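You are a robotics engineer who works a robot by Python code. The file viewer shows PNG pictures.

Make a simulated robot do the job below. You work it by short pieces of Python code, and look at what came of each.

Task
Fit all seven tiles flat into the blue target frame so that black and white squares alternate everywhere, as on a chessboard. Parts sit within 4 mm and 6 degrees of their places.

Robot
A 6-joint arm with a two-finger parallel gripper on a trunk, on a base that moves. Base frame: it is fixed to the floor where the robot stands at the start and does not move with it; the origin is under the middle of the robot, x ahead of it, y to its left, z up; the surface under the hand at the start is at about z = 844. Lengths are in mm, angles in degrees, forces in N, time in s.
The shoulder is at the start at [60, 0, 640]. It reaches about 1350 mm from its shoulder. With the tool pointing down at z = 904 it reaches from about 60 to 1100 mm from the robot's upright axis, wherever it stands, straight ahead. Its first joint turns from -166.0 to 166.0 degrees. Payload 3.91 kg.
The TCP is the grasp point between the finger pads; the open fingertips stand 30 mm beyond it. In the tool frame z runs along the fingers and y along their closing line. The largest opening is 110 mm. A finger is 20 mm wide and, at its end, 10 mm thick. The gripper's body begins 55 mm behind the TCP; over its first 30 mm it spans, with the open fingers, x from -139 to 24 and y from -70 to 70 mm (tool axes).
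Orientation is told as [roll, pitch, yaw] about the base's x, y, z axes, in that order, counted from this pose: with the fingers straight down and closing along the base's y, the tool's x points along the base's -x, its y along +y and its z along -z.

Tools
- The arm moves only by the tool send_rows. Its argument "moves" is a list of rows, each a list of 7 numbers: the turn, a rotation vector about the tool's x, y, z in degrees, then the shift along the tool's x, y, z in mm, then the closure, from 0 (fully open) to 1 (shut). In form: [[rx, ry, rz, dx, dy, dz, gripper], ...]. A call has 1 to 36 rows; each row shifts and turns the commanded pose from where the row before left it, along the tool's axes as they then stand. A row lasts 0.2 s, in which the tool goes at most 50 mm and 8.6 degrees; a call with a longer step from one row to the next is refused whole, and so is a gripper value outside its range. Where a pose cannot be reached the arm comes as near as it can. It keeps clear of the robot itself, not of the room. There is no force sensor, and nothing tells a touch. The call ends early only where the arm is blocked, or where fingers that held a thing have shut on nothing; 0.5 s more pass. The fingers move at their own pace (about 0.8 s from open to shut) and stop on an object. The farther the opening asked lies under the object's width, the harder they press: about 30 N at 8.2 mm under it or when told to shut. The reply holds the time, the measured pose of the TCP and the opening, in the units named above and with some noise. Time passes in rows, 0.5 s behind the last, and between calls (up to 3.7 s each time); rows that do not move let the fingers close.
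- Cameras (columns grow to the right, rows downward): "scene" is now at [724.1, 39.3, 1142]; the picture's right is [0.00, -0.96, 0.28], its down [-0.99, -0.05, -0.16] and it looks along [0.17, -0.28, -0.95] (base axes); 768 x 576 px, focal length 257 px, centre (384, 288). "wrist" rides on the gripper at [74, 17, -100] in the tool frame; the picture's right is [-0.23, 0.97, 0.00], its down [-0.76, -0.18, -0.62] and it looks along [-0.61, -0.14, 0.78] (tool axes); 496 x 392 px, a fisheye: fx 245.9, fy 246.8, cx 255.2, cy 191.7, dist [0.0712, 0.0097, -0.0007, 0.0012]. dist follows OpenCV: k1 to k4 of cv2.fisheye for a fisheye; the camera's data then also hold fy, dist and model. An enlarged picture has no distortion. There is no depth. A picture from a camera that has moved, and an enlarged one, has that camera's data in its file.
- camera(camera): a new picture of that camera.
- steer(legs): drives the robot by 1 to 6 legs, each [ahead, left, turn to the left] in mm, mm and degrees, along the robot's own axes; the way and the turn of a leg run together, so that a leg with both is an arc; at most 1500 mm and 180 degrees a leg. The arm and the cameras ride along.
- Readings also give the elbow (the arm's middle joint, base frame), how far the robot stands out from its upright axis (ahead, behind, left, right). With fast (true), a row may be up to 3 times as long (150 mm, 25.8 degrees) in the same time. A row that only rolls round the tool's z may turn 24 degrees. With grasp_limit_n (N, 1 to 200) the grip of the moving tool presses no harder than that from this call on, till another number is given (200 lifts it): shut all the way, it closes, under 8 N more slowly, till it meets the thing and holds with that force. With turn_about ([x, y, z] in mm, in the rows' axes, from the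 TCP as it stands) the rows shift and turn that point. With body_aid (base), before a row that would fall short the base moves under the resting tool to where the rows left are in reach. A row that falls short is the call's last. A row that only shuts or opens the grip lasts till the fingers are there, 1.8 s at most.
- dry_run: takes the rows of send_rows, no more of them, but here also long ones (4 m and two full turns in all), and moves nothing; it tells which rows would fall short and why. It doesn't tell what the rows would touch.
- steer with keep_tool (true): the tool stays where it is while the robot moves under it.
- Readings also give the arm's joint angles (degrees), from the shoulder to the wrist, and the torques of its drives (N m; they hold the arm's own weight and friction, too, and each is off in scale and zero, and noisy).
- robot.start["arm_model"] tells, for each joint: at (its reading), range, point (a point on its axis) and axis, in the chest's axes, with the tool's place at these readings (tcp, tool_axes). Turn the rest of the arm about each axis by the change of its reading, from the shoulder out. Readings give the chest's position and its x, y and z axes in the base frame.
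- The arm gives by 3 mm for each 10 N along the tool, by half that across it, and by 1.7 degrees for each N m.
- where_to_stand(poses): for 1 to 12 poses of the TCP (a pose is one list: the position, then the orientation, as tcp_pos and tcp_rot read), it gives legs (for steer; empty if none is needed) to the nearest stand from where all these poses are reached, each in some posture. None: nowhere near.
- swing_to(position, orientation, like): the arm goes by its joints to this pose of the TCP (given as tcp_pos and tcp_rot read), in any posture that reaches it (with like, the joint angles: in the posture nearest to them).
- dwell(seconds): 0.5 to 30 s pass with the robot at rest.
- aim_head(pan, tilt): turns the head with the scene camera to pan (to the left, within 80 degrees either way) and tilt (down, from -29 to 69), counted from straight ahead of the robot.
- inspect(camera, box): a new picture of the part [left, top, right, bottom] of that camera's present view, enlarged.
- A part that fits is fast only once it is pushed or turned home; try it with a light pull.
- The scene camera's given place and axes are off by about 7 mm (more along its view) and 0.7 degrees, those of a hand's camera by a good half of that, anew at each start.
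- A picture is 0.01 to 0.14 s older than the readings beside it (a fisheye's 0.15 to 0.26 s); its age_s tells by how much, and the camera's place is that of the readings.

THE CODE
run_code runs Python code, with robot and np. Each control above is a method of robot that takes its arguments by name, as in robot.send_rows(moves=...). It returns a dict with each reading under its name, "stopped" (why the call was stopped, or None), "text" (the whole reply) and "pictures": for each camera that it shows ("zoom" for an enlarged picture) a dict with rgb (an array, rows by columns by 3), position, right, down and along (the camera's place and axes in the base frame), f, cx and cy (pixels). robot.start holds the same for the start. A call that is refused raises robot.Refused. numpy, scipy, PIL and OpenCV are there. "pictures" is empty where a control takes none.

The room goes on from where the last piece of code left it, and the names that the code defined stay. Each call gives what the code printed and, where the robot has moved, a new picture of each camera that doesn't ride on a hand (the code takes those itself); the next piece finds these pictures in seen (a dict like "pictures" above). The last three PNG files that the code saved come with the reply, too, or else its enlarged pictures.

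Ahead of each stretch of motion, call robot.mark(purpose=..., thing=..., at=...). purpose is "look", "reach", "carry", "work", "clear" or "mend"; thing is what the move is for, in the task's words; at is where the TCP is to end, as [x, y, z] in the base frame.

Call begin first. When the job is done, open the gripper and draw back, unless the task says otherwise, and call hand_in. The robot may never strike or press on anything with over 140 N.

Request:
begin()

```text
The code runs in /workdir/runs/start0.
t: 0.0
tcp_pos: [597.6, 64.2, 1101.6]
tcp_rot: [-0.1, 0.1, -0.1]
opening: 109.9
joint angles: [-7.0, -5.0, 0.0, 92.1, 0.0, 92.8, 7.0]
joint torques: [0.52, -19.71, -0.21, -22.06, -0.08, -0.1, 0.04]
elbow: [54.0, -1.7, 1234.2]
robot x, y, heading: [-0.9, 2.0, 0.0]
stands out: [738.0, 305.0, 305.0, 305.0]
chest position: [61.3, 0.6, 638.7]
chest axes: [[1.0, 0.0, -0.0026], [0.0, 1.0, -0.0002], [0.0026, 0.0002, 1.0]]
head pan, tilt: [-16.5, -9.7]
at 0 s; pictures: scene
```

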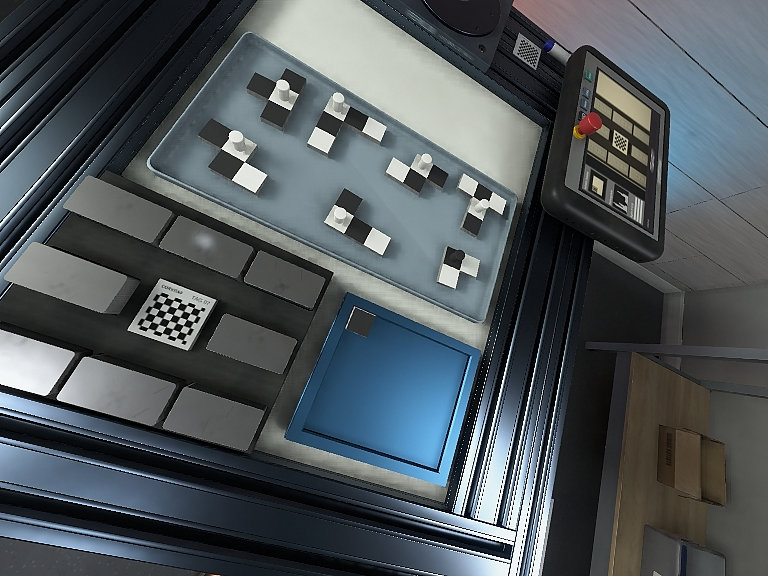

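```python
import json
from PIL import Image
s=robot.start
for k,v in s.items():
    if k!='pictures': print(k,v)
for k,v in s['pictures'].items():
    print(k,{a:b for a,b in v.items() if a!='rgb'})
z1=robot.inspect(camera='scene',box=[180,50,400,215])
z2=robot.inspect(camera='scene',box=[310,135,530,300])
z3=robot.inspect(camera='scene',box=[250,285,520,495])
for i,z in enumerate([z1,z2,z3]):
    print({a:b for a,b in z['pictures']['zoom'].items() if a!='rgb'}, z['pictures']['zoom']['rgb'].shape)
```

```text
stopped None
text t: 0.0
tcp_pos: [597.6, 64.2, 1101.6]
tcp_rot: [-0.1, 0.1, -0.1]
opening: 109.9
joint angles: [-7.0, -5.0, 0.0, 92.1, 0.0, 92.8, 7.0]
joint torques: [0.52, -19.71, -0.21, -22.06, -0.08, -0.1, 0.04]
elbow: [54.0, -1.7, 1234.2]
robot x, y, heading: [-0.9, 2.0, 0.0]
stands out: [738.0, 305.0, 305.0, 305.0]
chest position: [61.3, 0.6, 638.7]
chest axes: [[1.0, 0.0, -0.0026], [0.0, 1.0, -0.0002], [0.0026, 0.0002, 1.0]]
head pan, tilt: [-16.5, -9.7]
t 0.0
tcp_pos [597.6, 64.2, 1101.6]
tcp_rot [-0.1, 0.1, -0.1]
opening 109.9
joint angles [-7.0, -5.0, 0.0, 92.1, 0.0, 92.8, 7.0]
joint torques [0.52, -19.71, -0.21, -22.06, -0.08, -0.1, 0.04]
elbow [54.0, -1.7, 1234.2]
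robot x, y, heading [-0.9, 2.0, 0.0]
stands out [738.0, 305.0, 305.0, 305.0]
chest position [61.3, 0.6, 638.7]
chest axes [[1.0, 0.0, -0.0026], [0.0, 1.0, -0.0002], [0.0026, 0.0002, 1.0]]
head pan, tilt [-16.5, -9.7]
arm_model {'at': [-6.96, -4.99, 0.0, 92.14, -0.01, 92.76, 6.96], 'range': [[-164.0, 164.0], [-84.0, 118.0], [0.0, 0.0], [2.0, 147.0], [-164.0, 164.0], [-115.0, 115.0], [-172.0, 172.0]], 'point': [[-1.3, -0.1, -149.3], [-1.7, -0.1, 0.7], [-17.5, -2.0, 177.8], [-8.7, -0.9, 595.2], [162.5, 20.0, 650.6], [531.3, 65.1, 670.1], [531.6, 65.1, 600.1]], 'axis': [[0.0026, 0.0002, -1.0], [-0.1213, 0.9926, -0.0001], [0.0, 0.0, 0.0], [-0.1213, 0.9926, -0.0001], [0.9913, 0.1211, 0.0524], [-0.1212, 0.9926, -0.0004], [0.0042, 0.0001, -1.0]], 'slides': [False, False, False, False, False, False, False], 'tcp': [532.2, 65.1, 465.1], 'tool_axes': [[-1.0, 0.0, -0.0042], [0.0, 1.0, 0.0001], [0.0042, 0.0001, -1.0]]}
scene {'position': array([ 724.1,   39.3, 1142. ]), 'right': array([ 3.000e-04, -9.589e-01,  2.838e-01]), 'down': array([-0.9858, -0.0478, -0.1608]), 'along': array([ 0.1677, -0.2797, -0.9453]), 'f': 257.4, 'cx': 384.0, 'cy': 288.0, 'age_s': 0.046}
wrist {'position': array([ 523.3,   81.7, 1200.3]), 'right': array([ 2.256e-01,  9.742e-01, -2.000e-04]), 'down': array([ 0.7639, -0.1768,  0.6206]), 'along': array([ 0.6045, -0.1402, -0.7841]), 'f': 245.9, 'cx': 255.2, 'cy': 191.7, 'fy': 246.8, 'dist': array([ 0.0712,  0.0097, -0.0007,  0.0012]), 'model': 'fisheye', 'age_s': 0.201}
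{'position': array([ 724.1,   39.3, 1142. ]), 'right': array([ 3.000e-04, -9.589e-01,  2.838e-01]), 'down': array([-0.9858, -0.0478, -0.1608]), 'along': array([ 0.1677, -0.2797, -0.9453]), 'f': 898.5, 'cx': 712.1, 'cy': 830.8, 'age_s': 0.046} (576, 768, 3)
{'position': array([ 724.1,   39.3, 1142. ]), 'right': array([ 3.000e-04, -9.589e-01,  2.838e-01]), 'down': array([-0.9858, -0.0478, -0.1608]), 'along': array([ 0.1677, -0.2797, -0.9453]), 'f': 898.5, 'cx': 258.3, 'cy': 534.1, 'age_s': 0.046} (576, 768, 3)
{'position': array([ 724.1,   39.3, 1142. ]), 'right': array([ 3.000e-04, -9.589e-01,  2.838e-01]), 'down': array([-0.9858, -0.0478, -0.1608]), 'along': array([ 0.1677, -0.2797, -0.9453]), 'f': 705.9, 'cx': 381.3, 'cy': 8.2, 'age_s': 0.046} (576, 768, 3)
at 0 s; pictures: 002_zoom.png, 003_zoom.png, 004_zoom.png
```

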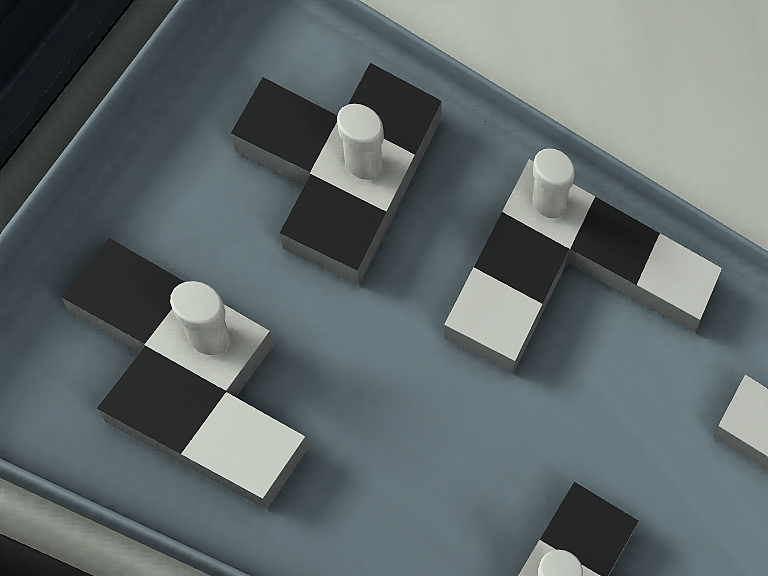

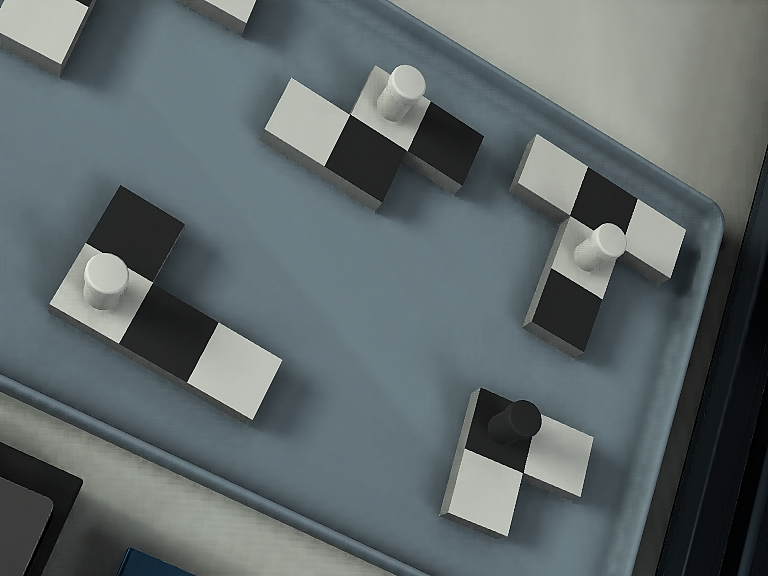

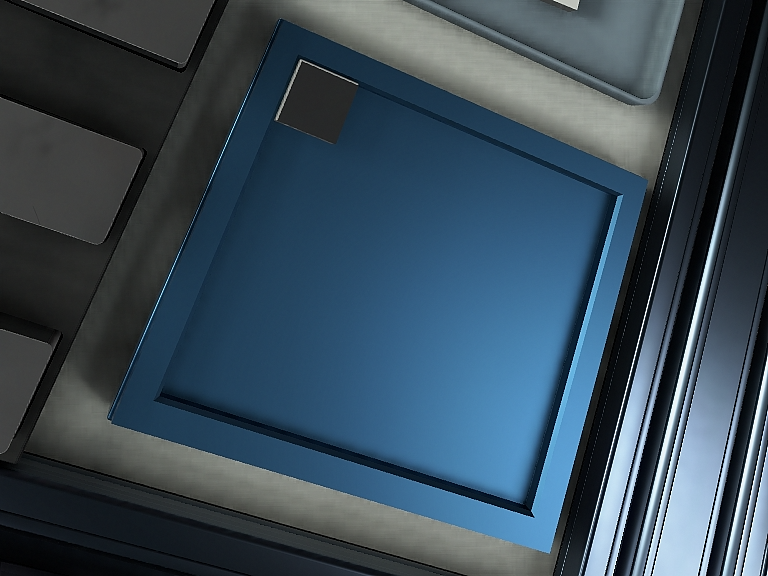

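```python
import cv2
w=robot.camera(camera='wrist')['pictures']['wrist']
w0=w
Image.fromarray(w['rgb']).resize((992,784),Image.LANCZOS).save('w0.png')
def proj(cam,P):
    P=np.asarray(P,float)
    d=P-cam['position']
    x=d@cam['right'];y=d@cam['down'];z=d@cam['along']
    if cam.get('model')=='fisheye':
        r=np.hypot(x,y);th=np.arctan2(r,z);k=cam['dist']
        td=th*(1+k[0]*th**2+k[1]*th**4+k[2]*th**6+k[3]*th**8)
        s=td/np.maximum(r,1e-9)
        return np.stack([cam['cx']+cam['f']*x*s,cam['cy']+cam['fy']*y*s],-1)
    return np.stack([cam['cx']+cam['f']*x/z,cam['cy']+cam.get('fy',cam['f'])*y/z],-1)
def ray(cam,uv):
    uv=np.asarray(uv,float)
    x=(uv[...,0]-cam['cx'])/cam['f'];y=(uv[...,1]-cam['cy'])/cam.get('fy',cam['f'])
    if cam.get('model')=='fisheye':
        td=np.hypot(x,y);k=cam['dist'];th=td.copy()
        for _ in range(30):
            th=td/(1+k[0]*th**2+k[1]*th**4+k[2]*th**6+k[3]*th**8)
        s=np.sin(th)/np.maximum(td,1e-9);x=x*s;y=y*s;z=np.cos(th)
    else: z=np.ones_like(x)
    d=x[...,None]*cam['right']+y[...,None]*cam['down']+z[...,None]*cam['along']
    return d/np.linalg.norm(d,axis=-1,keepdims=True)
def onz(cam,uv,z):
    d=ray(cam,uv);t=(z-cam['position'][2])/d[...,2]
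    return cam['position']+d*t[...,None]
def ortho(cam,x0,x1,y0,y1,z,s=2):
    # up = +x, left=+y
    xs=x1-(np.arange(int((x1-x0)*s))+.5)/s; ys=y1-(np.arange(int((y1-y0)*s))+.5)/s
    X,Y=np.meshgrid(xs,ys,indexing='ij')
    uv=proj(cam,np.stack([X,Y,np.full_like(X,z)],-1)).astype(np.float32)-0.5
    return cv2.remap(cam['rgb'],uv[...,0],uv[...,1],cv2.INTER_CUBIC)
sc=robot.start['pictures']['scene']
Image.fromarray(ortho(sc,500,1250,-350,300,850,1.5)).save('o.png')
```

```text
at 0 s; pictures: w0.png, o.png
```

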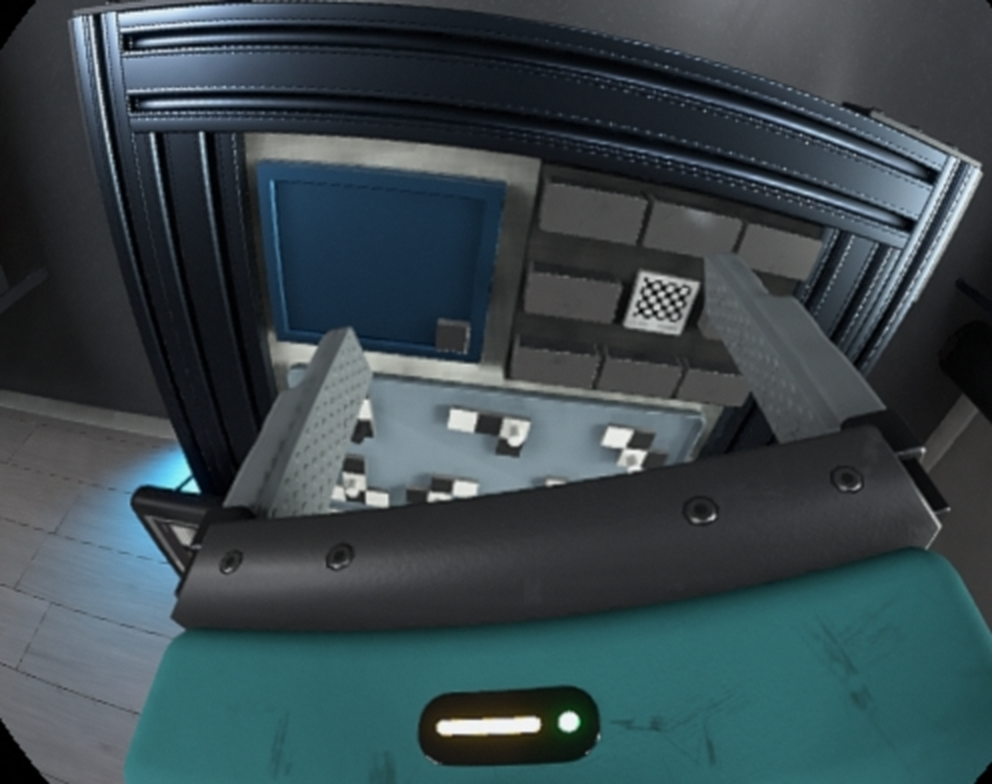

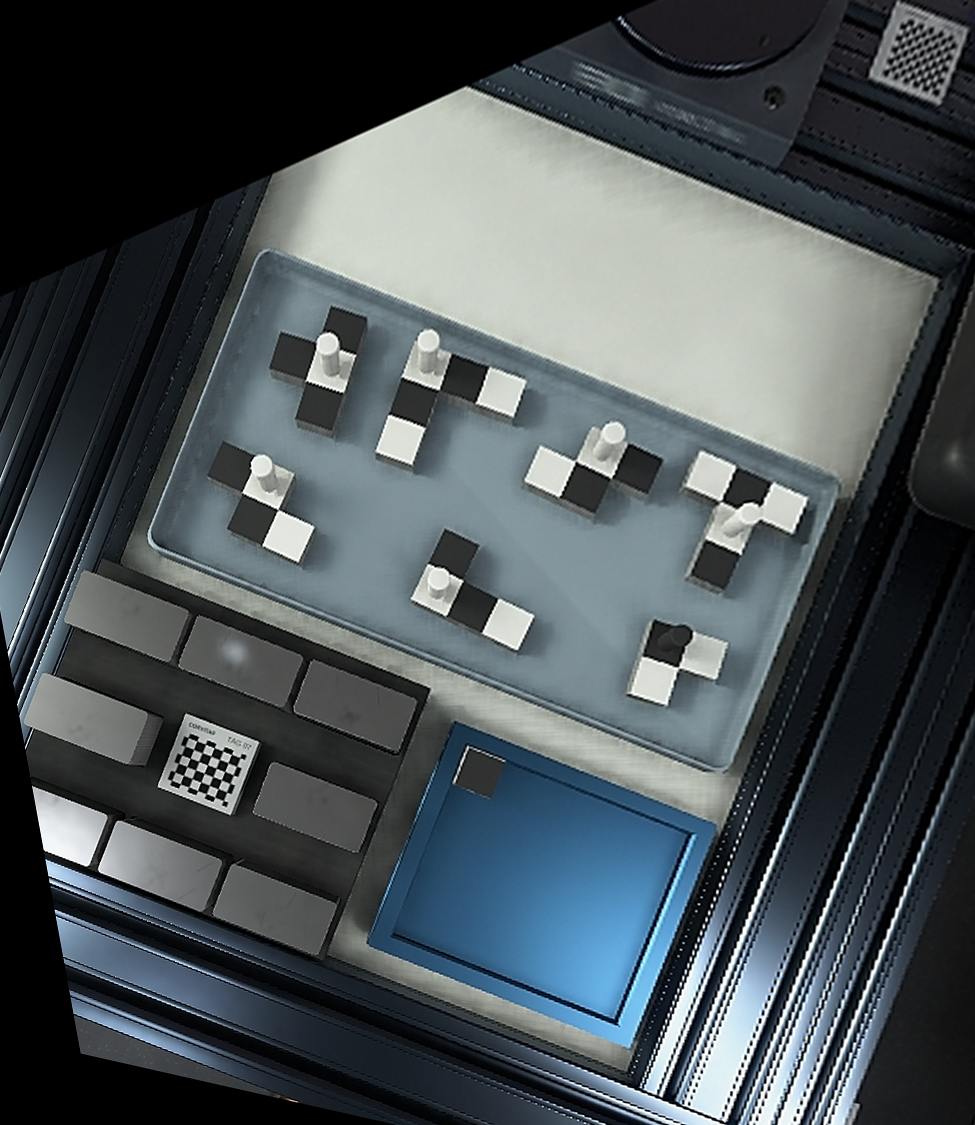

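```python
def zoom(cam,box):
    return robot.inspect(camera=cam,box=[int(b) for b in box])['pictures']['zoom']
wz1=zoom('wrist',[115,70,275,190])
wz2=zoom('wrist',[205,175,345,260])
wz3=zoom('wrist',[290,115,370,180])
for z in (wz1,wz2,wz3): print({a:b for a,b in z.items() if a!='rgb'}, z['rgb'].shape)
```

```text
{'position': array([ 523.3,   81.7, 1200.3]), 'right': array([ 2.256e-01,  9.742e-01, -2.000e-04]), 'down': array([ 0.7639, -0.1768,  0.6206]), 'along': array([ 0.6045, -0.1402, -0.7841]), 'f': 656.1, 'cx': 439.3, 'cy': 440.1, 'age_s': 0.201} (496, 496, 3)
{'position': array([ 523.3,   81.7, 1200.3]), 'right': array([ 2.256e-01,  9.742e-01, -2.000e-04]), 'down': array([ 0.7639, -0.1768,  0.6206]), 'along': array([ 0.6045, -0.1402, -0.7841]), 'f': 830.6, 'cx': 174.6, 'cy': 155.5, 'age_s': 0.201} (496, 496, 3)
{'position': array([ 523.3,   81.7, 1200.3]), 'right': array([ 2.256e-01,  9.742e-01, -2.000e-04]), 'down': array([ 0.7639, -0.1768,  0.6206]), 'along': array([ 0.6045, -0.1402, -0.7841]), 'f': 1353.6, 'cx': -192.6, 'cy': 509.4, 'age_s': 0.201} (496, 496, 3)
at 0 s; pictures: 006_zoom.png, 007_zoom.png, 008_zoom.png
```

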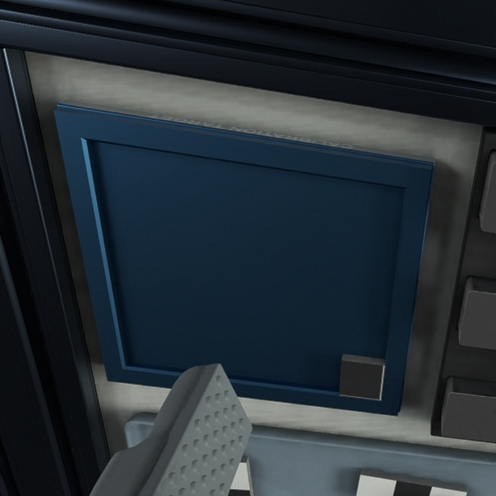

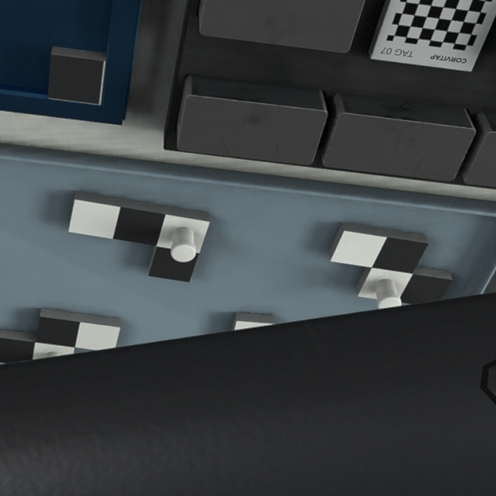

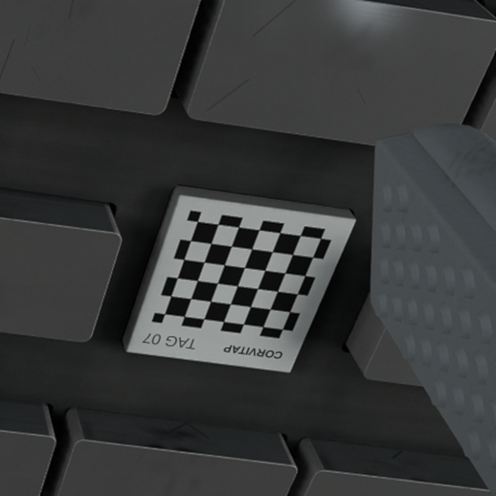

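```python
Z1,Z2,Z3=[z['pictures']['zoom'] for z in (z1,z2,z3)]
def tri(obs):
    A=np.zeros((3,3));b=np.zeros(3)
    for c,uv in obs:
        d=ray(c,np.array(uv,float));M=np.eye(3)-np.outer(d,d);A+=M;b+=M@c['position']
    p=np.linalg.solve(A,b)
    e=[np.linalg.norm(np.cross(p-c['position'],ray(c,np.array(uv,float)))) for c,uv in obs]
    return p.round(1),np.round(e,1)
print('frame inner near right',tri([(Z3,(534,517)),(wz1,(81,138))]))
print('frame inner near left',tri([(Z3,(154,400)),(wz1,(406,187))]))
print('frame inner far right',tri([(Z3,(623,195)),(wz1,(122,367))]))
print('frame outer far right',tri([(Z3,(646,180)),(wz1,(107,380))]))
print('frame outer near right',tri([(Z3,(550,553)),(wz1,(54,110))]))
print('sq far left',tri([(Z3,(299,59)),(wz1,(381,400))]))
print('sq far right',tri([(Z3,(358,84)),(wz1,(339,396))]))
print('sq near left',tri([(Z3,(275,120)),(wz1,(385,365))]))
print('L',tri([(Z2,(282,360)),(wz2,(69,232))]))
print('L',tri([(Z2,(254,419)),(wz2,(74,199))]))
print('L',tri([(Z2,(121,185)),(wz2,(190,281))]))
print('S',tri([(Z1,(305,436)),(wz2,(330,261))]))
print('S',tri([(Z1,(227,391)),(wz2,(373,267))]))
print('S',tri([(Z1,(98,408)),(wz2,(428,243))]))
a=zoom('scene',[325,285,405,345])
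b=zoom('scene',[400,420,496,492])
c=zoom('scene',[190,110,286,200])
```

```text
frame inner near right (array([ 565.7, -112.4,  850. ]), array([0.6, 0.6]))
frame inner near left (array([625.5,  40. , 849.6]), array([0.1, 0.1]))
frame inner far right (array([ 693.4, -164.5,  847.3]), array([1.2, 1.2]))
frame outer far right (array([ 699.9, -178.3,  847.3]), array([0.7, 0.7]))
frame outer near right (array([ 551.4, -118.8,  849.7]), array([1., 1.]))
sq far left (array([752.7, -10.9, 849.6]), array([0.4, 0.4]))
sq far right (array([742.7, -36. , 851.1]), array([0.5, 0.5]))
sq near left (array([727.5,  -1.2, 849.8]), array([0.7, 0.7]))
L (array([843.5, -58.2, 840.2]), array([0.9, 0.9]))
L (array([820.5, -48. , 838.5]), array([0.9, 0.9]))
L (array([907.4,   2. , 834. ]), array([0.8, 0.8]))
S (array([906.2,  92.2, 837.4]), array([0.5, 0.5]))
S (array([919.2, 117.6, 835.8]), array([0.2, 0.2]))
S (array([904.1, 152.3, 837.9]), array([0.9, 0.9]))
at 0 s; pictures: 009_zoom.png, 010_zoom.png, 011_zoom.png
```

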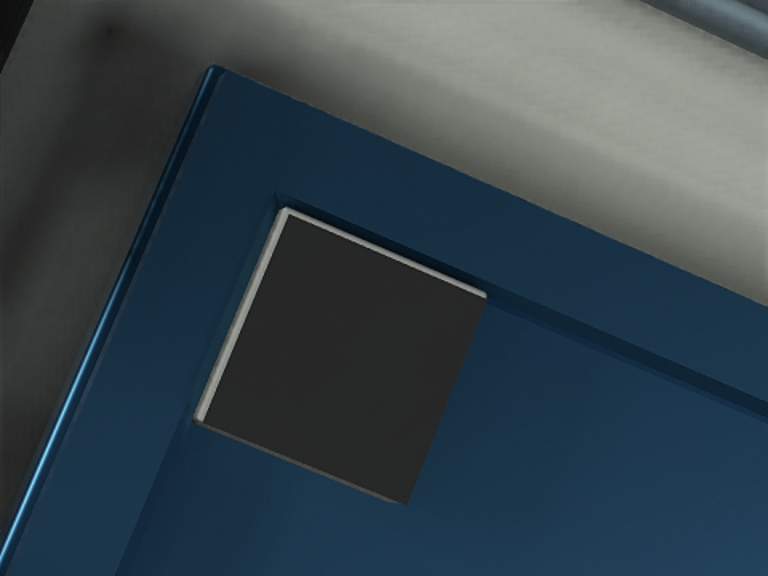

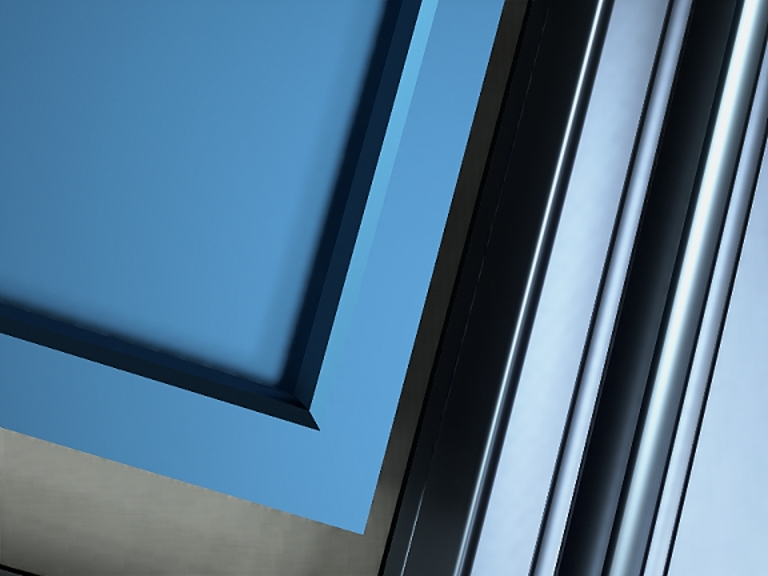

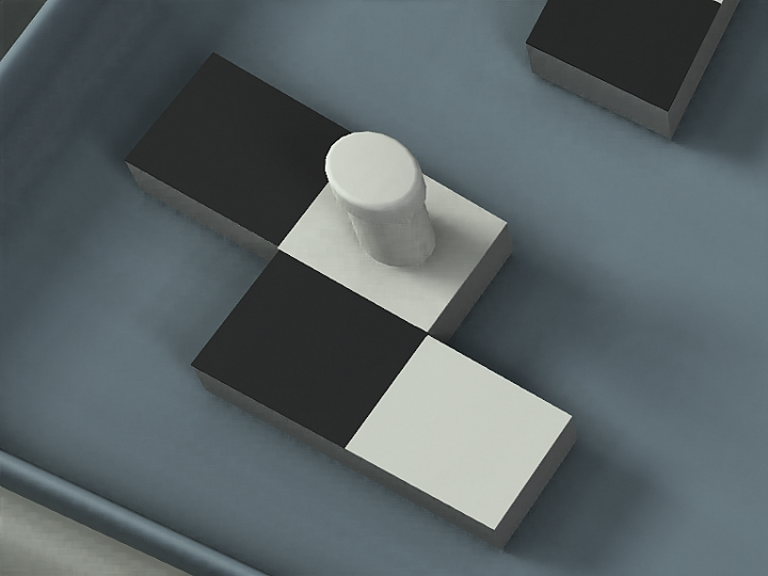

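```python
tiles={'A':([(0,0),(-1,0),(1,0),(0,-1)],'W'),
'B':([(0,0),(0,1),(0,2),(1,0),(2,0)],'W'),
'C':([(0,0),(0,-1),(1,0),(1,1)],'W'),
'D':([(0,0),(0,1),(1,0),(1,-1)],'W'),
'E':([(0,0),(-1,0),(0,1),(0,2)],'W'),
'F':([(0,0),(-1,0),(-1,-1),(-1,1),(1,0)],'W'),
'G':([(0,0),(0,1),(1,0)],'B')}
def rot(c,k): # ccw seen from above
    r,q=c
    for _ in range(k%4): r,q=-q,r
    return (r,q)
pl={}
for n,(cs,col) in tiles.items():
    pl[n]=[]
    for k in range(4):
        for r in range(5):
            for q in range(6):
                if ((r+q)%2==0)!=(col=='B'): continue
                cc=frozenset((r+rot(c,k)[0],q+rot(c,k)[1]) for c in cs)
                if all(0<=a<5 and 0<=b<6 and (a,b)!=(0,0) for a,b in cc): pl[n].append((k,(r,q),cc))
sols=[]
def rec(i,used,cur):
    if i==7: sols.append(dict(cur));return
    n='BFACDEG'[i]
    for p in pl[n]:
        if not(p[2]&used): rec(i+1,used|p[2],cur+[(n,p)])
rec(0,frozenset(),[])
for s_ in sols:
    g=[['#']*6 for _ in range(5)]
    for n,p in s_.items():
        for c in p[2]: g[c[0]][c[1]]=n if c==p[1] else n.lower()
    print('\n'.join(' '.join(r) for r in g),{n:p[0]*90 for n,p in s_.items()},'\n')
ctr={'A':(277,98),'B':(346,122),'C':(233,156),'D':(417,173),'E':(357,222),'F':(482,203),'G':(458,267)}
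SZ={n:zoom('scene',[u-56,v-42,u+56,v+42]) for n,(u,v) in ctr.items()}
def mosaic(ims,nc):
    h,w=ims[0].shape[:2];nr=-(-len(ims)//nc);M=np.zeros((nr*h,nc*w,3),np.uint8)
    for i,m in enumerate(ims): M[i//nc*h:i//nc*h+m.shape[0],i%nc*w:i%nc*w+m.shape[1]]=m
    return M
Image.fromarray(mosaic([SZ[n]['rgb'] for n in 'ABCD'],2)).save('m1.png')
Image.fromarray(mosaic([SZ[n]['rgb'] for n in 'EFG'],2)).save('m2.png')
```

```text
# c c e e E
g G C c f e
a g f F f b
A a D d f b
a d d b b B {'B': 180, 'F': 270, 'A': 180, 'C': 180, 'D': 0, 'E': 180, 'G': 270}
at 0 s; pictures: m1.png, m2.png
```

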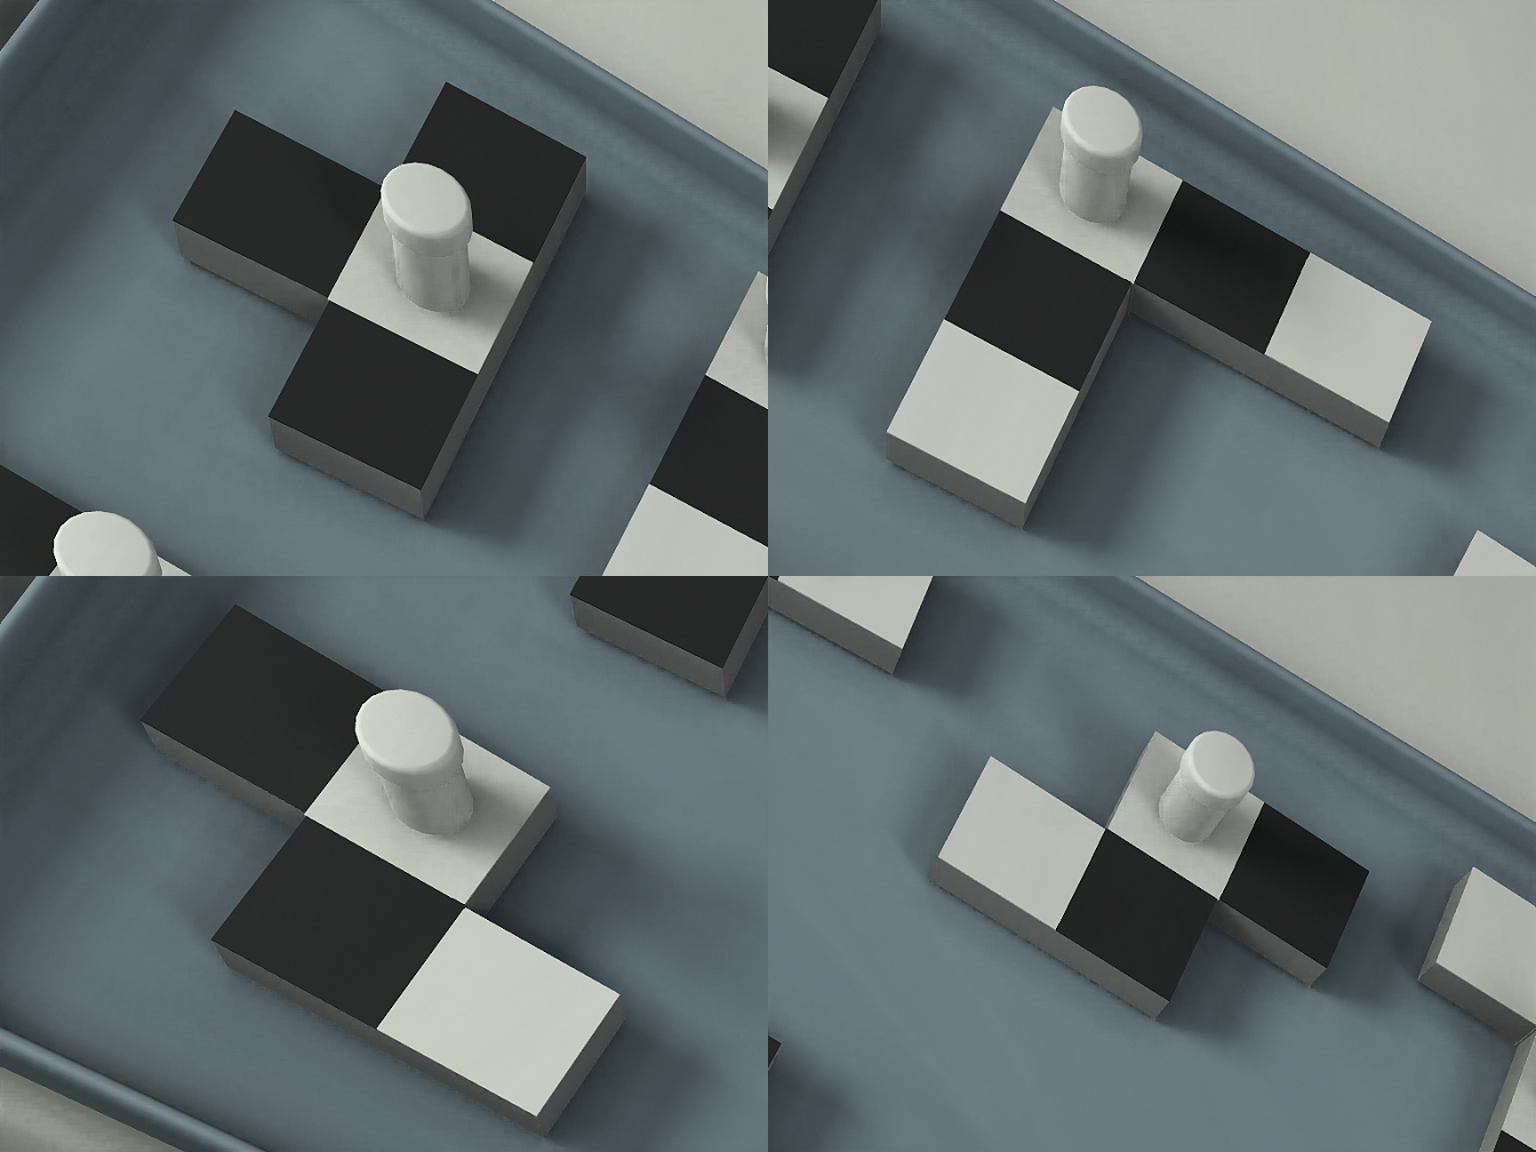

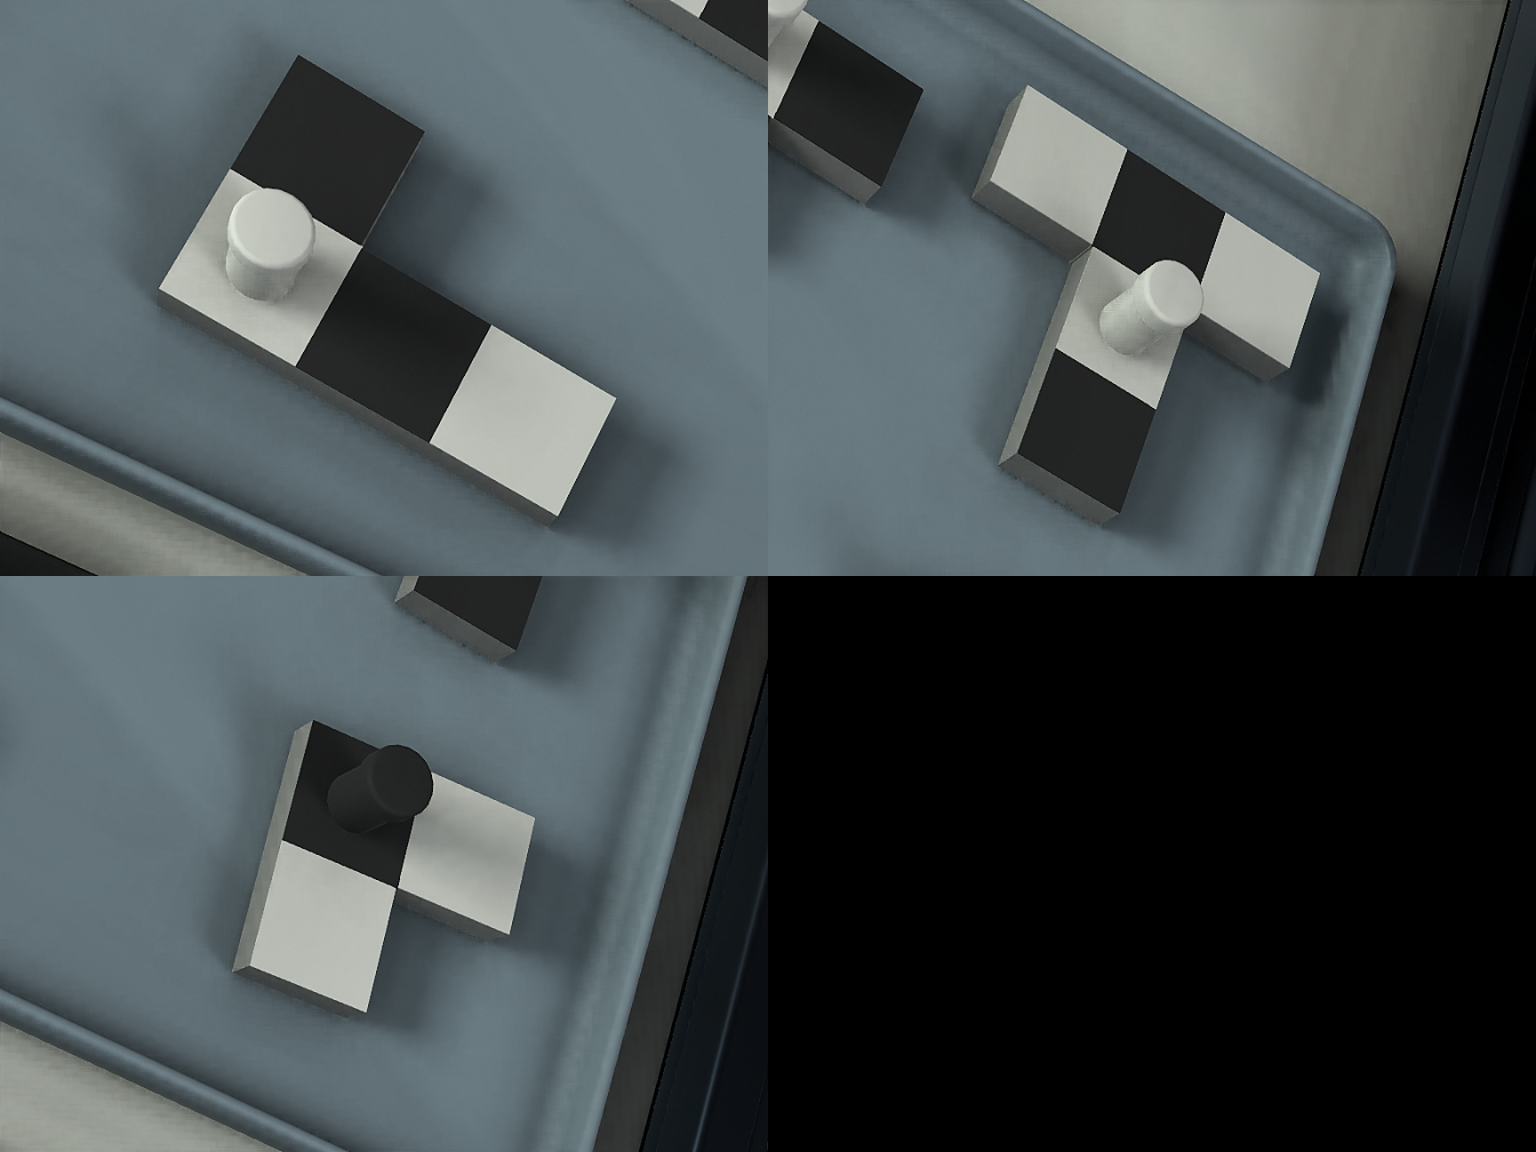

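```python
from scipy.optimize import least_squares
from scipy.spatial.transform import Rotation as Rot
from scipy.ndimage import map_coordinates, gaussian_filter
sol=sols[0]
man={'A':[(-1.5,-.5,446,82),(-1.5,.5,586,156),(1.5,.5,421,489),(1.5,-.5,269,415),(.5,-1.5,173,219),(-.5,-1.5,235,110)],
'B':[(-.5,-.5,1053,107),(-.5,2.5,1431,322),(.5,2.5,1389,422),(2.5,.5,1025,503),(2.5,-.5,887,431)],
'C':[(-.5,-1.5,235,604),(.5,-1.5,141,720),(1.5,-.5,211,939),(1.5,1.5,537,1116),(.5,1.5,620,995),(-.5,.5,550,788)],
'D':[(-.5,-.5,1156,731),(-.5,1.5,1369,871),(.5,1.5,1326,968),(1.5,.5,1169,1001),(1.5,-1.5,938,857),(.5,-1.5,991,756)],
'E':[(-1.5,-.5,298,55),(-1.5,.5,424,131),(-.5,2.5,616,399),(.5,2.5,558,516),(.5,-.5,159,288)],
'F':[(-1.5,-1.5,1027,85),(-1.5,1.5,1319,273),(-.5,1.5,1289,368),(1.5,.5,1120,513),(1.5,-.5,1018,453),(-.5,-1.5,990,180)],
'G':[(-.5,-.5,313,720),(-.5,1.5,535,818),(.5,1.5,509,934),(1.5,.5,366,1012),(1.5,-.5,250,965)]}
def Rz(a):
    a=np.radians(a);return np.array([[np.cos(a),-np.sin(a),0],[np.sin(a),np.cos(a),0],[0,0,1]])
def cornerloc(n,r,q,p,g):
    c=[c for c in tiles[n][0] if abs(c[0]-r)<.6 and abs(c[1]-q)<.6][0]
    return np.array([-(r*p-np.sign(r-c[0])*g),-(q*p-np.sign(q-c[1])*g),0])
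def corr(cam,d):
    # d: rotvec(deg) and shift(mm) in camera axes
    M=np.stack([cam['right'],cam['down'],cam['along']],1)
    M2=M@Rot.from_rotvec(np.radians(d[:3])).as_matrix()
    c=dict(cam);c['position']=cam['position']+M@d[3:6];c['right'],c['down'],c['along']=M2.T
    return c
def f(x):
    p,g=x[:2];r=[]
    for i,n in enumerate('ABCDEFG'):
        t=x[4+3*i:7+3*i];c=corr(SZ[n],np.r_[x[2:4],0,0,0,0])
        for a,b,u,v in man[n]:
            r+=list(proj(c,Rz(t[2])@cornerloc(n,a,b,p,g)+[t[0],t[1],838])-[u%768,v%576])
    return np.array(r)
x0=np.r_[27,.5,0,0,np.tile([900,0,-20],7)]
R=least_squares(f,x0);print(R.x[:4],R.x[4:].reshape(-1,3).round(2),np.std(R.fun))
init=R.x.copy()
```

```text
[27.57937993  0.42728781 -0.18212849  0.40464768] [[1014.52   77.82  -17.58]
 [1016.93   11.76  -19.66]
 [ 934.71  121.16  -24.66]
 [ 957.08 -110.    -24.69]
 [ 861.13    5.15  -25.63]
 [ 904.29 -200.07  -23.54]
 [ 824.24 -154.71  -17.63]] 0.3471593161201018
at 0 s; pictures: none, as the robot has not moved
```

```python
FZ={k:zoom('scene',[u-48,v-36,u+48,v+36]) for k,(u,v) in {'FL':(360,318),'FR':(455,365),'NL':(315,420),'NR':(425,460)}.items()}
def gam(im,g=0.6): return (255*(im/255.)**g).astype(np.uint8)
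Image.fromarray(gam(mosaic([FZ[k]['rgb'] for k in FZ],2))).save('m1.png')
WZ={k:zoom('wrist',[u-30,v-30,u+30,v+30]) for k,(u,v) in {'NR':(148,98),'NL':(235,105),'FR':(150,158),'FL':(226,166),'E':(245,214),'C':(316,224)}.items()}
Image.fromarray(gam(mosaic([WZ[k]['rgb'] for k in WZ],3))).save('m2.png')
```

```text
at 0 s; pictures: m1.png, m2.png
```

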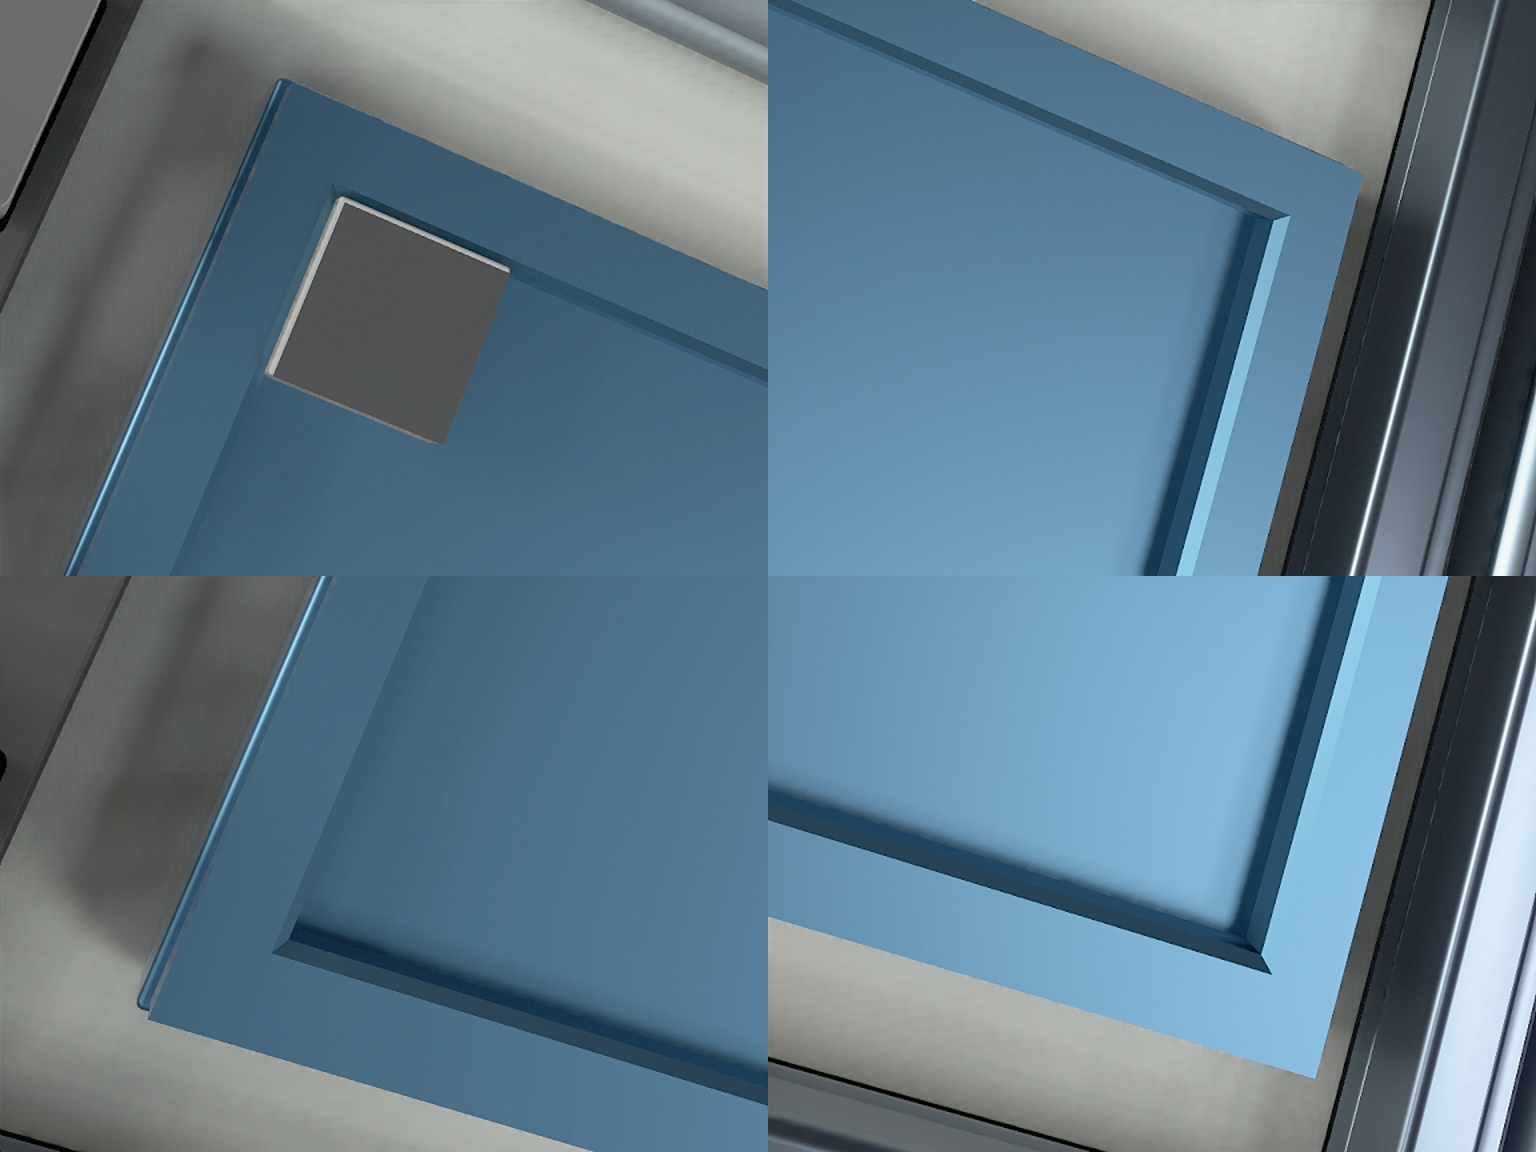

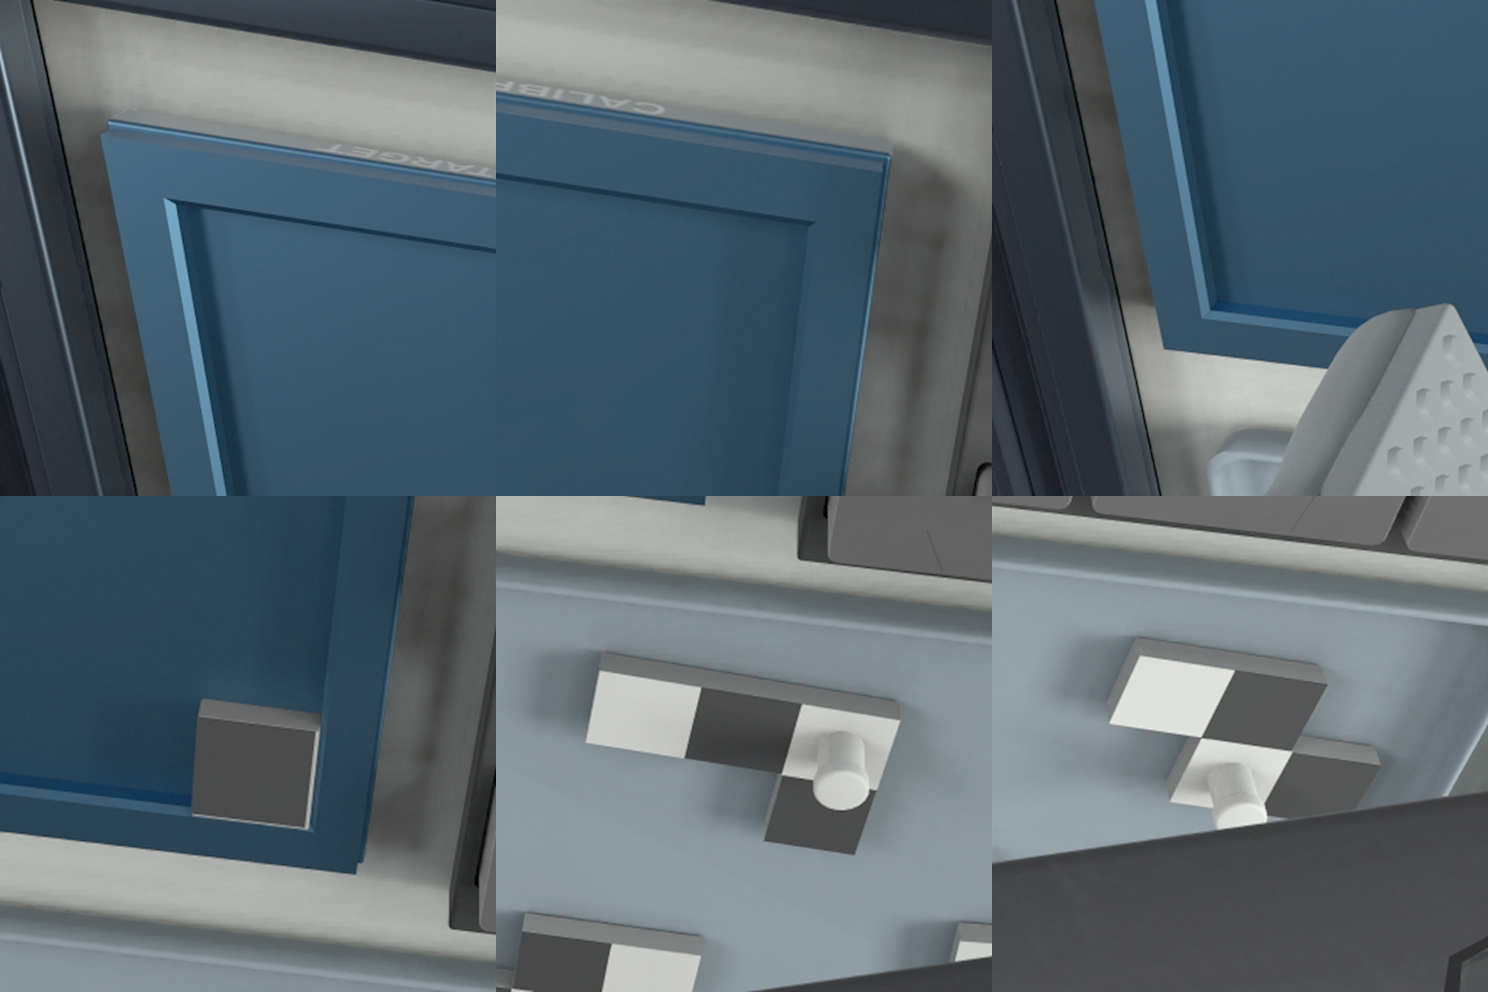

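```python
lib=r'''
N='ABCDEFG'
def T2(t,z,P): return np.asarray(P,float)@Rz(t[2]).T+[t[0],t[1],z]
def fc(X,k,w,dz=0):
    su={'F':1,'N':-1}[k[0]];sv={'L':1,'R':-1}[k[1]];p=X['p'][0]
    return T2(X['fr'],X['zf'][0]+dz,[su*(2.5*p+w),sv*(3*p+w),0])
def pack(X,keys): return np.concatenate([X[k] for k in keys])
def unpack(X,keys,x):
    Y=dict(X);i=0
    for k in keys: n=len(X[k]);Y[k]=x[i:i+n];i+=n
    return Y
def solve(X,keys,fun,loss='linear',**kw):
    R=least_squares(lambda x:fun(unpack(X,keys,x)),pack(X,keys),loss=loss,x_scale='jac',**kw)
    C=np.linalg.pinv(R.jac.T@R.jac)
    return unpack(X,keys,R.x),unpack(X,keys,np.sqrt(np.diag(C))),R
'''
exec(lib)
A_=lambda *a:np.array(a,float)
X={'p':A_(27.6),'g':A_(.43),'zt':A_(838),'zf':A_(848),'zs':A_(850),'fr':A_(660,-62,-21.5),'wo':A_(13),'wc':A_(3),'wi':A_(1),'hc':A_(2),'hf':A_(8),'th':A_(10),'scene':np.zeros(6),'wrist':np.zeros(6)}
for i,n in enumerate(N): X[n]=init[4+3*i:7+3*i].copy()
def sq(X,r,q):
    p=X['p'][0];g=X['g'][0]
    return T2(X['fr'],X['zs'][0],[2*p-r*(p/2-g),2.5*p-q*(p/2-g),0])
def tc(X,n,r,q,dz=0): return T2(X[n],X['zt'][0]+dz,cornerloc(n,r,q,X['p'][0],X['g'][0]))
def ptobs(X):
    o=[]
    for n in N:
        for a,b,u,v in man[n]: o.append(('scene',SZ[n],tc(X,n,a,b),(u%768,v%576)))
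    wo,wc,wi,hc,hf,th=[X[k][0] for k in ('wo','wc','wi','hc','hf','th')]
    for k,w,dz,u,v in [('FL',wo,0,289,81),('FL',wc,0,332,183),('FR',wo,0,1363,174),('FR',wc,0,1290,215),('FR',wi,-hc,1274,220),('NL',wo,0,148,1019),('NL',wc,0,272,953),('NL',wi,-hc,289,939),('NR',wo,0,1315,1078),('NR',wc,0,1272,974),('NR',wi,-hc,1261,954),('NR',wi,-hf,1238,934),('FR',wi,-hf,1251,219)]:
        o.append(('scene',FZ[k],fc(X,k,w,dz),(u%768,v%576)))
    for r,q,u,v in [(-1,-1,345,203),(-1,1,510,273),(1,1,443,444),(1,-1,273,376)]: o.append(('scene',FZ['FL'],sq(X,r,q),(u,v)))
    for n,a,b,u,v in [('A',1.5,.5,424,519),('B',2.5,.5,1023,527),('B',.5,2.5,1381,448),('D',1.5,.5,1157,1019),('F',1.5,-.5,999,464),('F',-.5,-1.5,973,198),('G',1.5,-.5,232,971),('G',-.5,-.5,295,731)]:
        o.append(('scene',SZ[n],tc(X,n,a,b,-th),(u%768,v%576)))
    for k,w,dz,u,v in [('NR',wo,0,101,134),('NR',wc,0,163,198),('NR',wi,-hc,175,204),('NL',wo,0,882,172),('NL',wc,0,817,222),('FR',wo,0,1164,349),('FR',wc,0,1202,318),('FL',wo,0,356,874)]:
        o.append(('wrist',WZ[k],fc(X,k,w,dz),(u%496,v%496)))
    for n,a,b,u,v in [('E',.5,2.5,599,670),('E',-.5,2.5,586,742),('E',.5,-.5,900,720),('E',-1.5,-.5,855,854),('E',-1.5,.5,764,840),('C',1.5,1.5,1140,656),('C',.5,1.5,1109,723),('C',1.5,-.5,1327,684),('C',-.5,.5,1170,802)]:
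        o.append(('wrist',WZ[n],tc(X,n,a,b),(u%496,v%496)))
    for r,q,u,v in [(-1,-1,305,826),(-1,1,192,814),(1,1,199,717),(1,-1,315,730)]: o.append(('wrist',WZ['FL'],sq(X,r,q),(u%496,v%496)))
    return o
def fun(X):
    r=[(proj(corr(c,X[k]),P)-uv)/.6 for k,c,P,uv in ptobs(X)]
    r+=[X['scene']/A_(.5,.5,.5,4,4,7),X['wrist']/A_(.3,.3,.3,2.5,2.5,4)]
    return np.concatenate(r)
keys=list(X);X,S,R=solve(X,keys,fun)
for k in keys: print(k,X[k].round(2),S[k].round(2))
print(np.std(R.fun))
for i in range(4):
    r=robot.camera(camera='wrist');print({k:v for k,v in r.items() if k not in('pictures',)},r['pictures']['wrist']['position'],r['pictures']['wrist']['along'])
```

```text
p [26.57] [0.68]
g [0.4] [0.02]
zt [847.64] [8.79]
zf [853.61] [8.64]
zs [855.58] [8.59]
fr [659.79 -61.55 -21.57] [3.02 3.99 0.25]
wo [12.72] [0.33]
wc [1.89] [0.06]
wi [0.35] [0.05]
hc [1.4] [0.13]
hf [7.45] [0.23]
th [6.9] [0.19]
scene [-0.19  0.34 -0.08 -1.34  0.01  0.97] [0.08 0.05 0.24 2.28 3.83 3.55]
wrist [-0.27 -0.15 -0.1  -0.46  0.24 -0.39] [0.06 0.16 0.2  2.15 2.39 3.77]
A [1003.86   78.11  -17.52] [10.68  2.9   0.26]
B [1006.27   14.35  -19.62] [10.74  3.21  0.26]
C [926.99 119.77 -24.55] [8.79 2.98 0.26]
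D [ 948.74 -102.98  -24.55] [9.34 5.17 0.26]
E [856.16   7.83 -25.51] [7.07 2.95 0.26]
F [ 898.03 -189.8   -23.48] [8.15 7.1  0.26]
G [ 820.86 -146.19  -17.57] [6.3  6.   0.27]
1.0685865893277782
{'stopped': None, 'text': 'taken', 'taken': ''} [ 523.3   81.7 1200.3] [ 0.6045 -0.1402 -0.7841]
{'stopped': None, 'text': 'taken', 'taken': ''} [ 523.3   81.7 1200.3] [ 0.6045 -0.1402 -0.7841]
{'stopped': None, 'text': 'taken', 'taken': ''} [ 523.3   81.7 1200.3] [ 0.6045 -0.1402 -0.7841]
{'stopped': None, 'text': 'taken', 'taken': ''} [ 523.3   81.7 1200.3] [ 0.6045 -0.1402 -0.7841]
at 0 s; pictures: none, as the robot has not moved
```

```python
o=ptobs(X)
print([(i,(proj(corr(c,X[k]),P)-uv).round(1).tolist()) for i,(k,c,P,uv) in enumerate(o) if np.abs(proj(corr(c,X[k]),P)-uv).max()>1.3])
# knob top centres
for n,uv,wd in [('A',(426,200),0),('B',(1102,119),0),('C',(409,731),0),('D',(1219,763),0),('E',(272,227),0),('F',(1173,292),0),('G',(400,781),0)]:
    c=corr(SZ[n],X['scene']);uv=A_(uv[0]%768,uv[1]%576)
    hs=np.arange(10,40,.1);e=[np.linalg.norm(proj(c,A_(X[n][0],X[n][1],X['zt'][0]+h))-uv) for h in hs]
    h=hs[np.argmin(e)];print(n,h,min(e))
c=corr(SZ['E'],X['scene'])
print(np.linalg.norm(onz(c,A_(228,228),X['zt'][0]+22)-onz(c,A_(315,232),X['zt'][0]+22)))
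print(np.linalg.norm(onz(c,A_(225,262),X['zt'][0])-onz(c,A_(296,272),X['zt'][0])))
f1=zoom('wrist',[100,150,220,270]);f2=zoom('wrist',[335,115,455,235]);f3=zoom('wrist',[20,0,140,120]);f4=zoom('wrist',[40,200,140,300])
Image.fromarray(gam(mosaic([f1['rgb'],f2['rgb'],f3['rgb'],f4['rgb']],2))).save('m2.png')
s1=zoom('scene',[420,440,600,575]);s2=zoom('scene',[440,40,740,280])
Image.fromarray(gam(mosaic([s1['rgb'],s2['rgb']],2))).save('m1.png')
print(robot.where_to_stand(poses=[[1010,78,875,0,0,72],[1012,12,875,0,0,-20],[1012,12,950,0,0,-110],[930,120,875,0,0,-114],[900,-195,875,0,0,66],[585,-105,885,0,0,158],[585,-105,885,0,0,-111]]))
```

```text
[(19, [1.3, -0.4]), (39, [3.6, 1.2]), (50, [2.4, -1.4]), (51, [-0.5, -2.0]), (58, [-1.3, -1.3]), (59, [-1.7, -0.8]), (84, [0.7, 1.6])]
A 15.899999999999979 0.6160925325837957
B 16.299999999999976 1.921608912396097
C 15.69999999999998 1.730633836763688
D 15.69999999999998 3.2503064416004794
E 16.299999999999976 1.3420485200230414
F 15.69999999999998 1.1646601272920492
G 15.59999999999998 0.26033725880999115
14.051893940778001
12.299677698643192
{'stopped': None, 'text': 'legs: [[150.0, 150.0, 0.0]]', 'legs': [[150.0, 150.0, 0.0]], 'pictures': {}}
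at 0 s; pictures: scene, m2.png, m1.png
```

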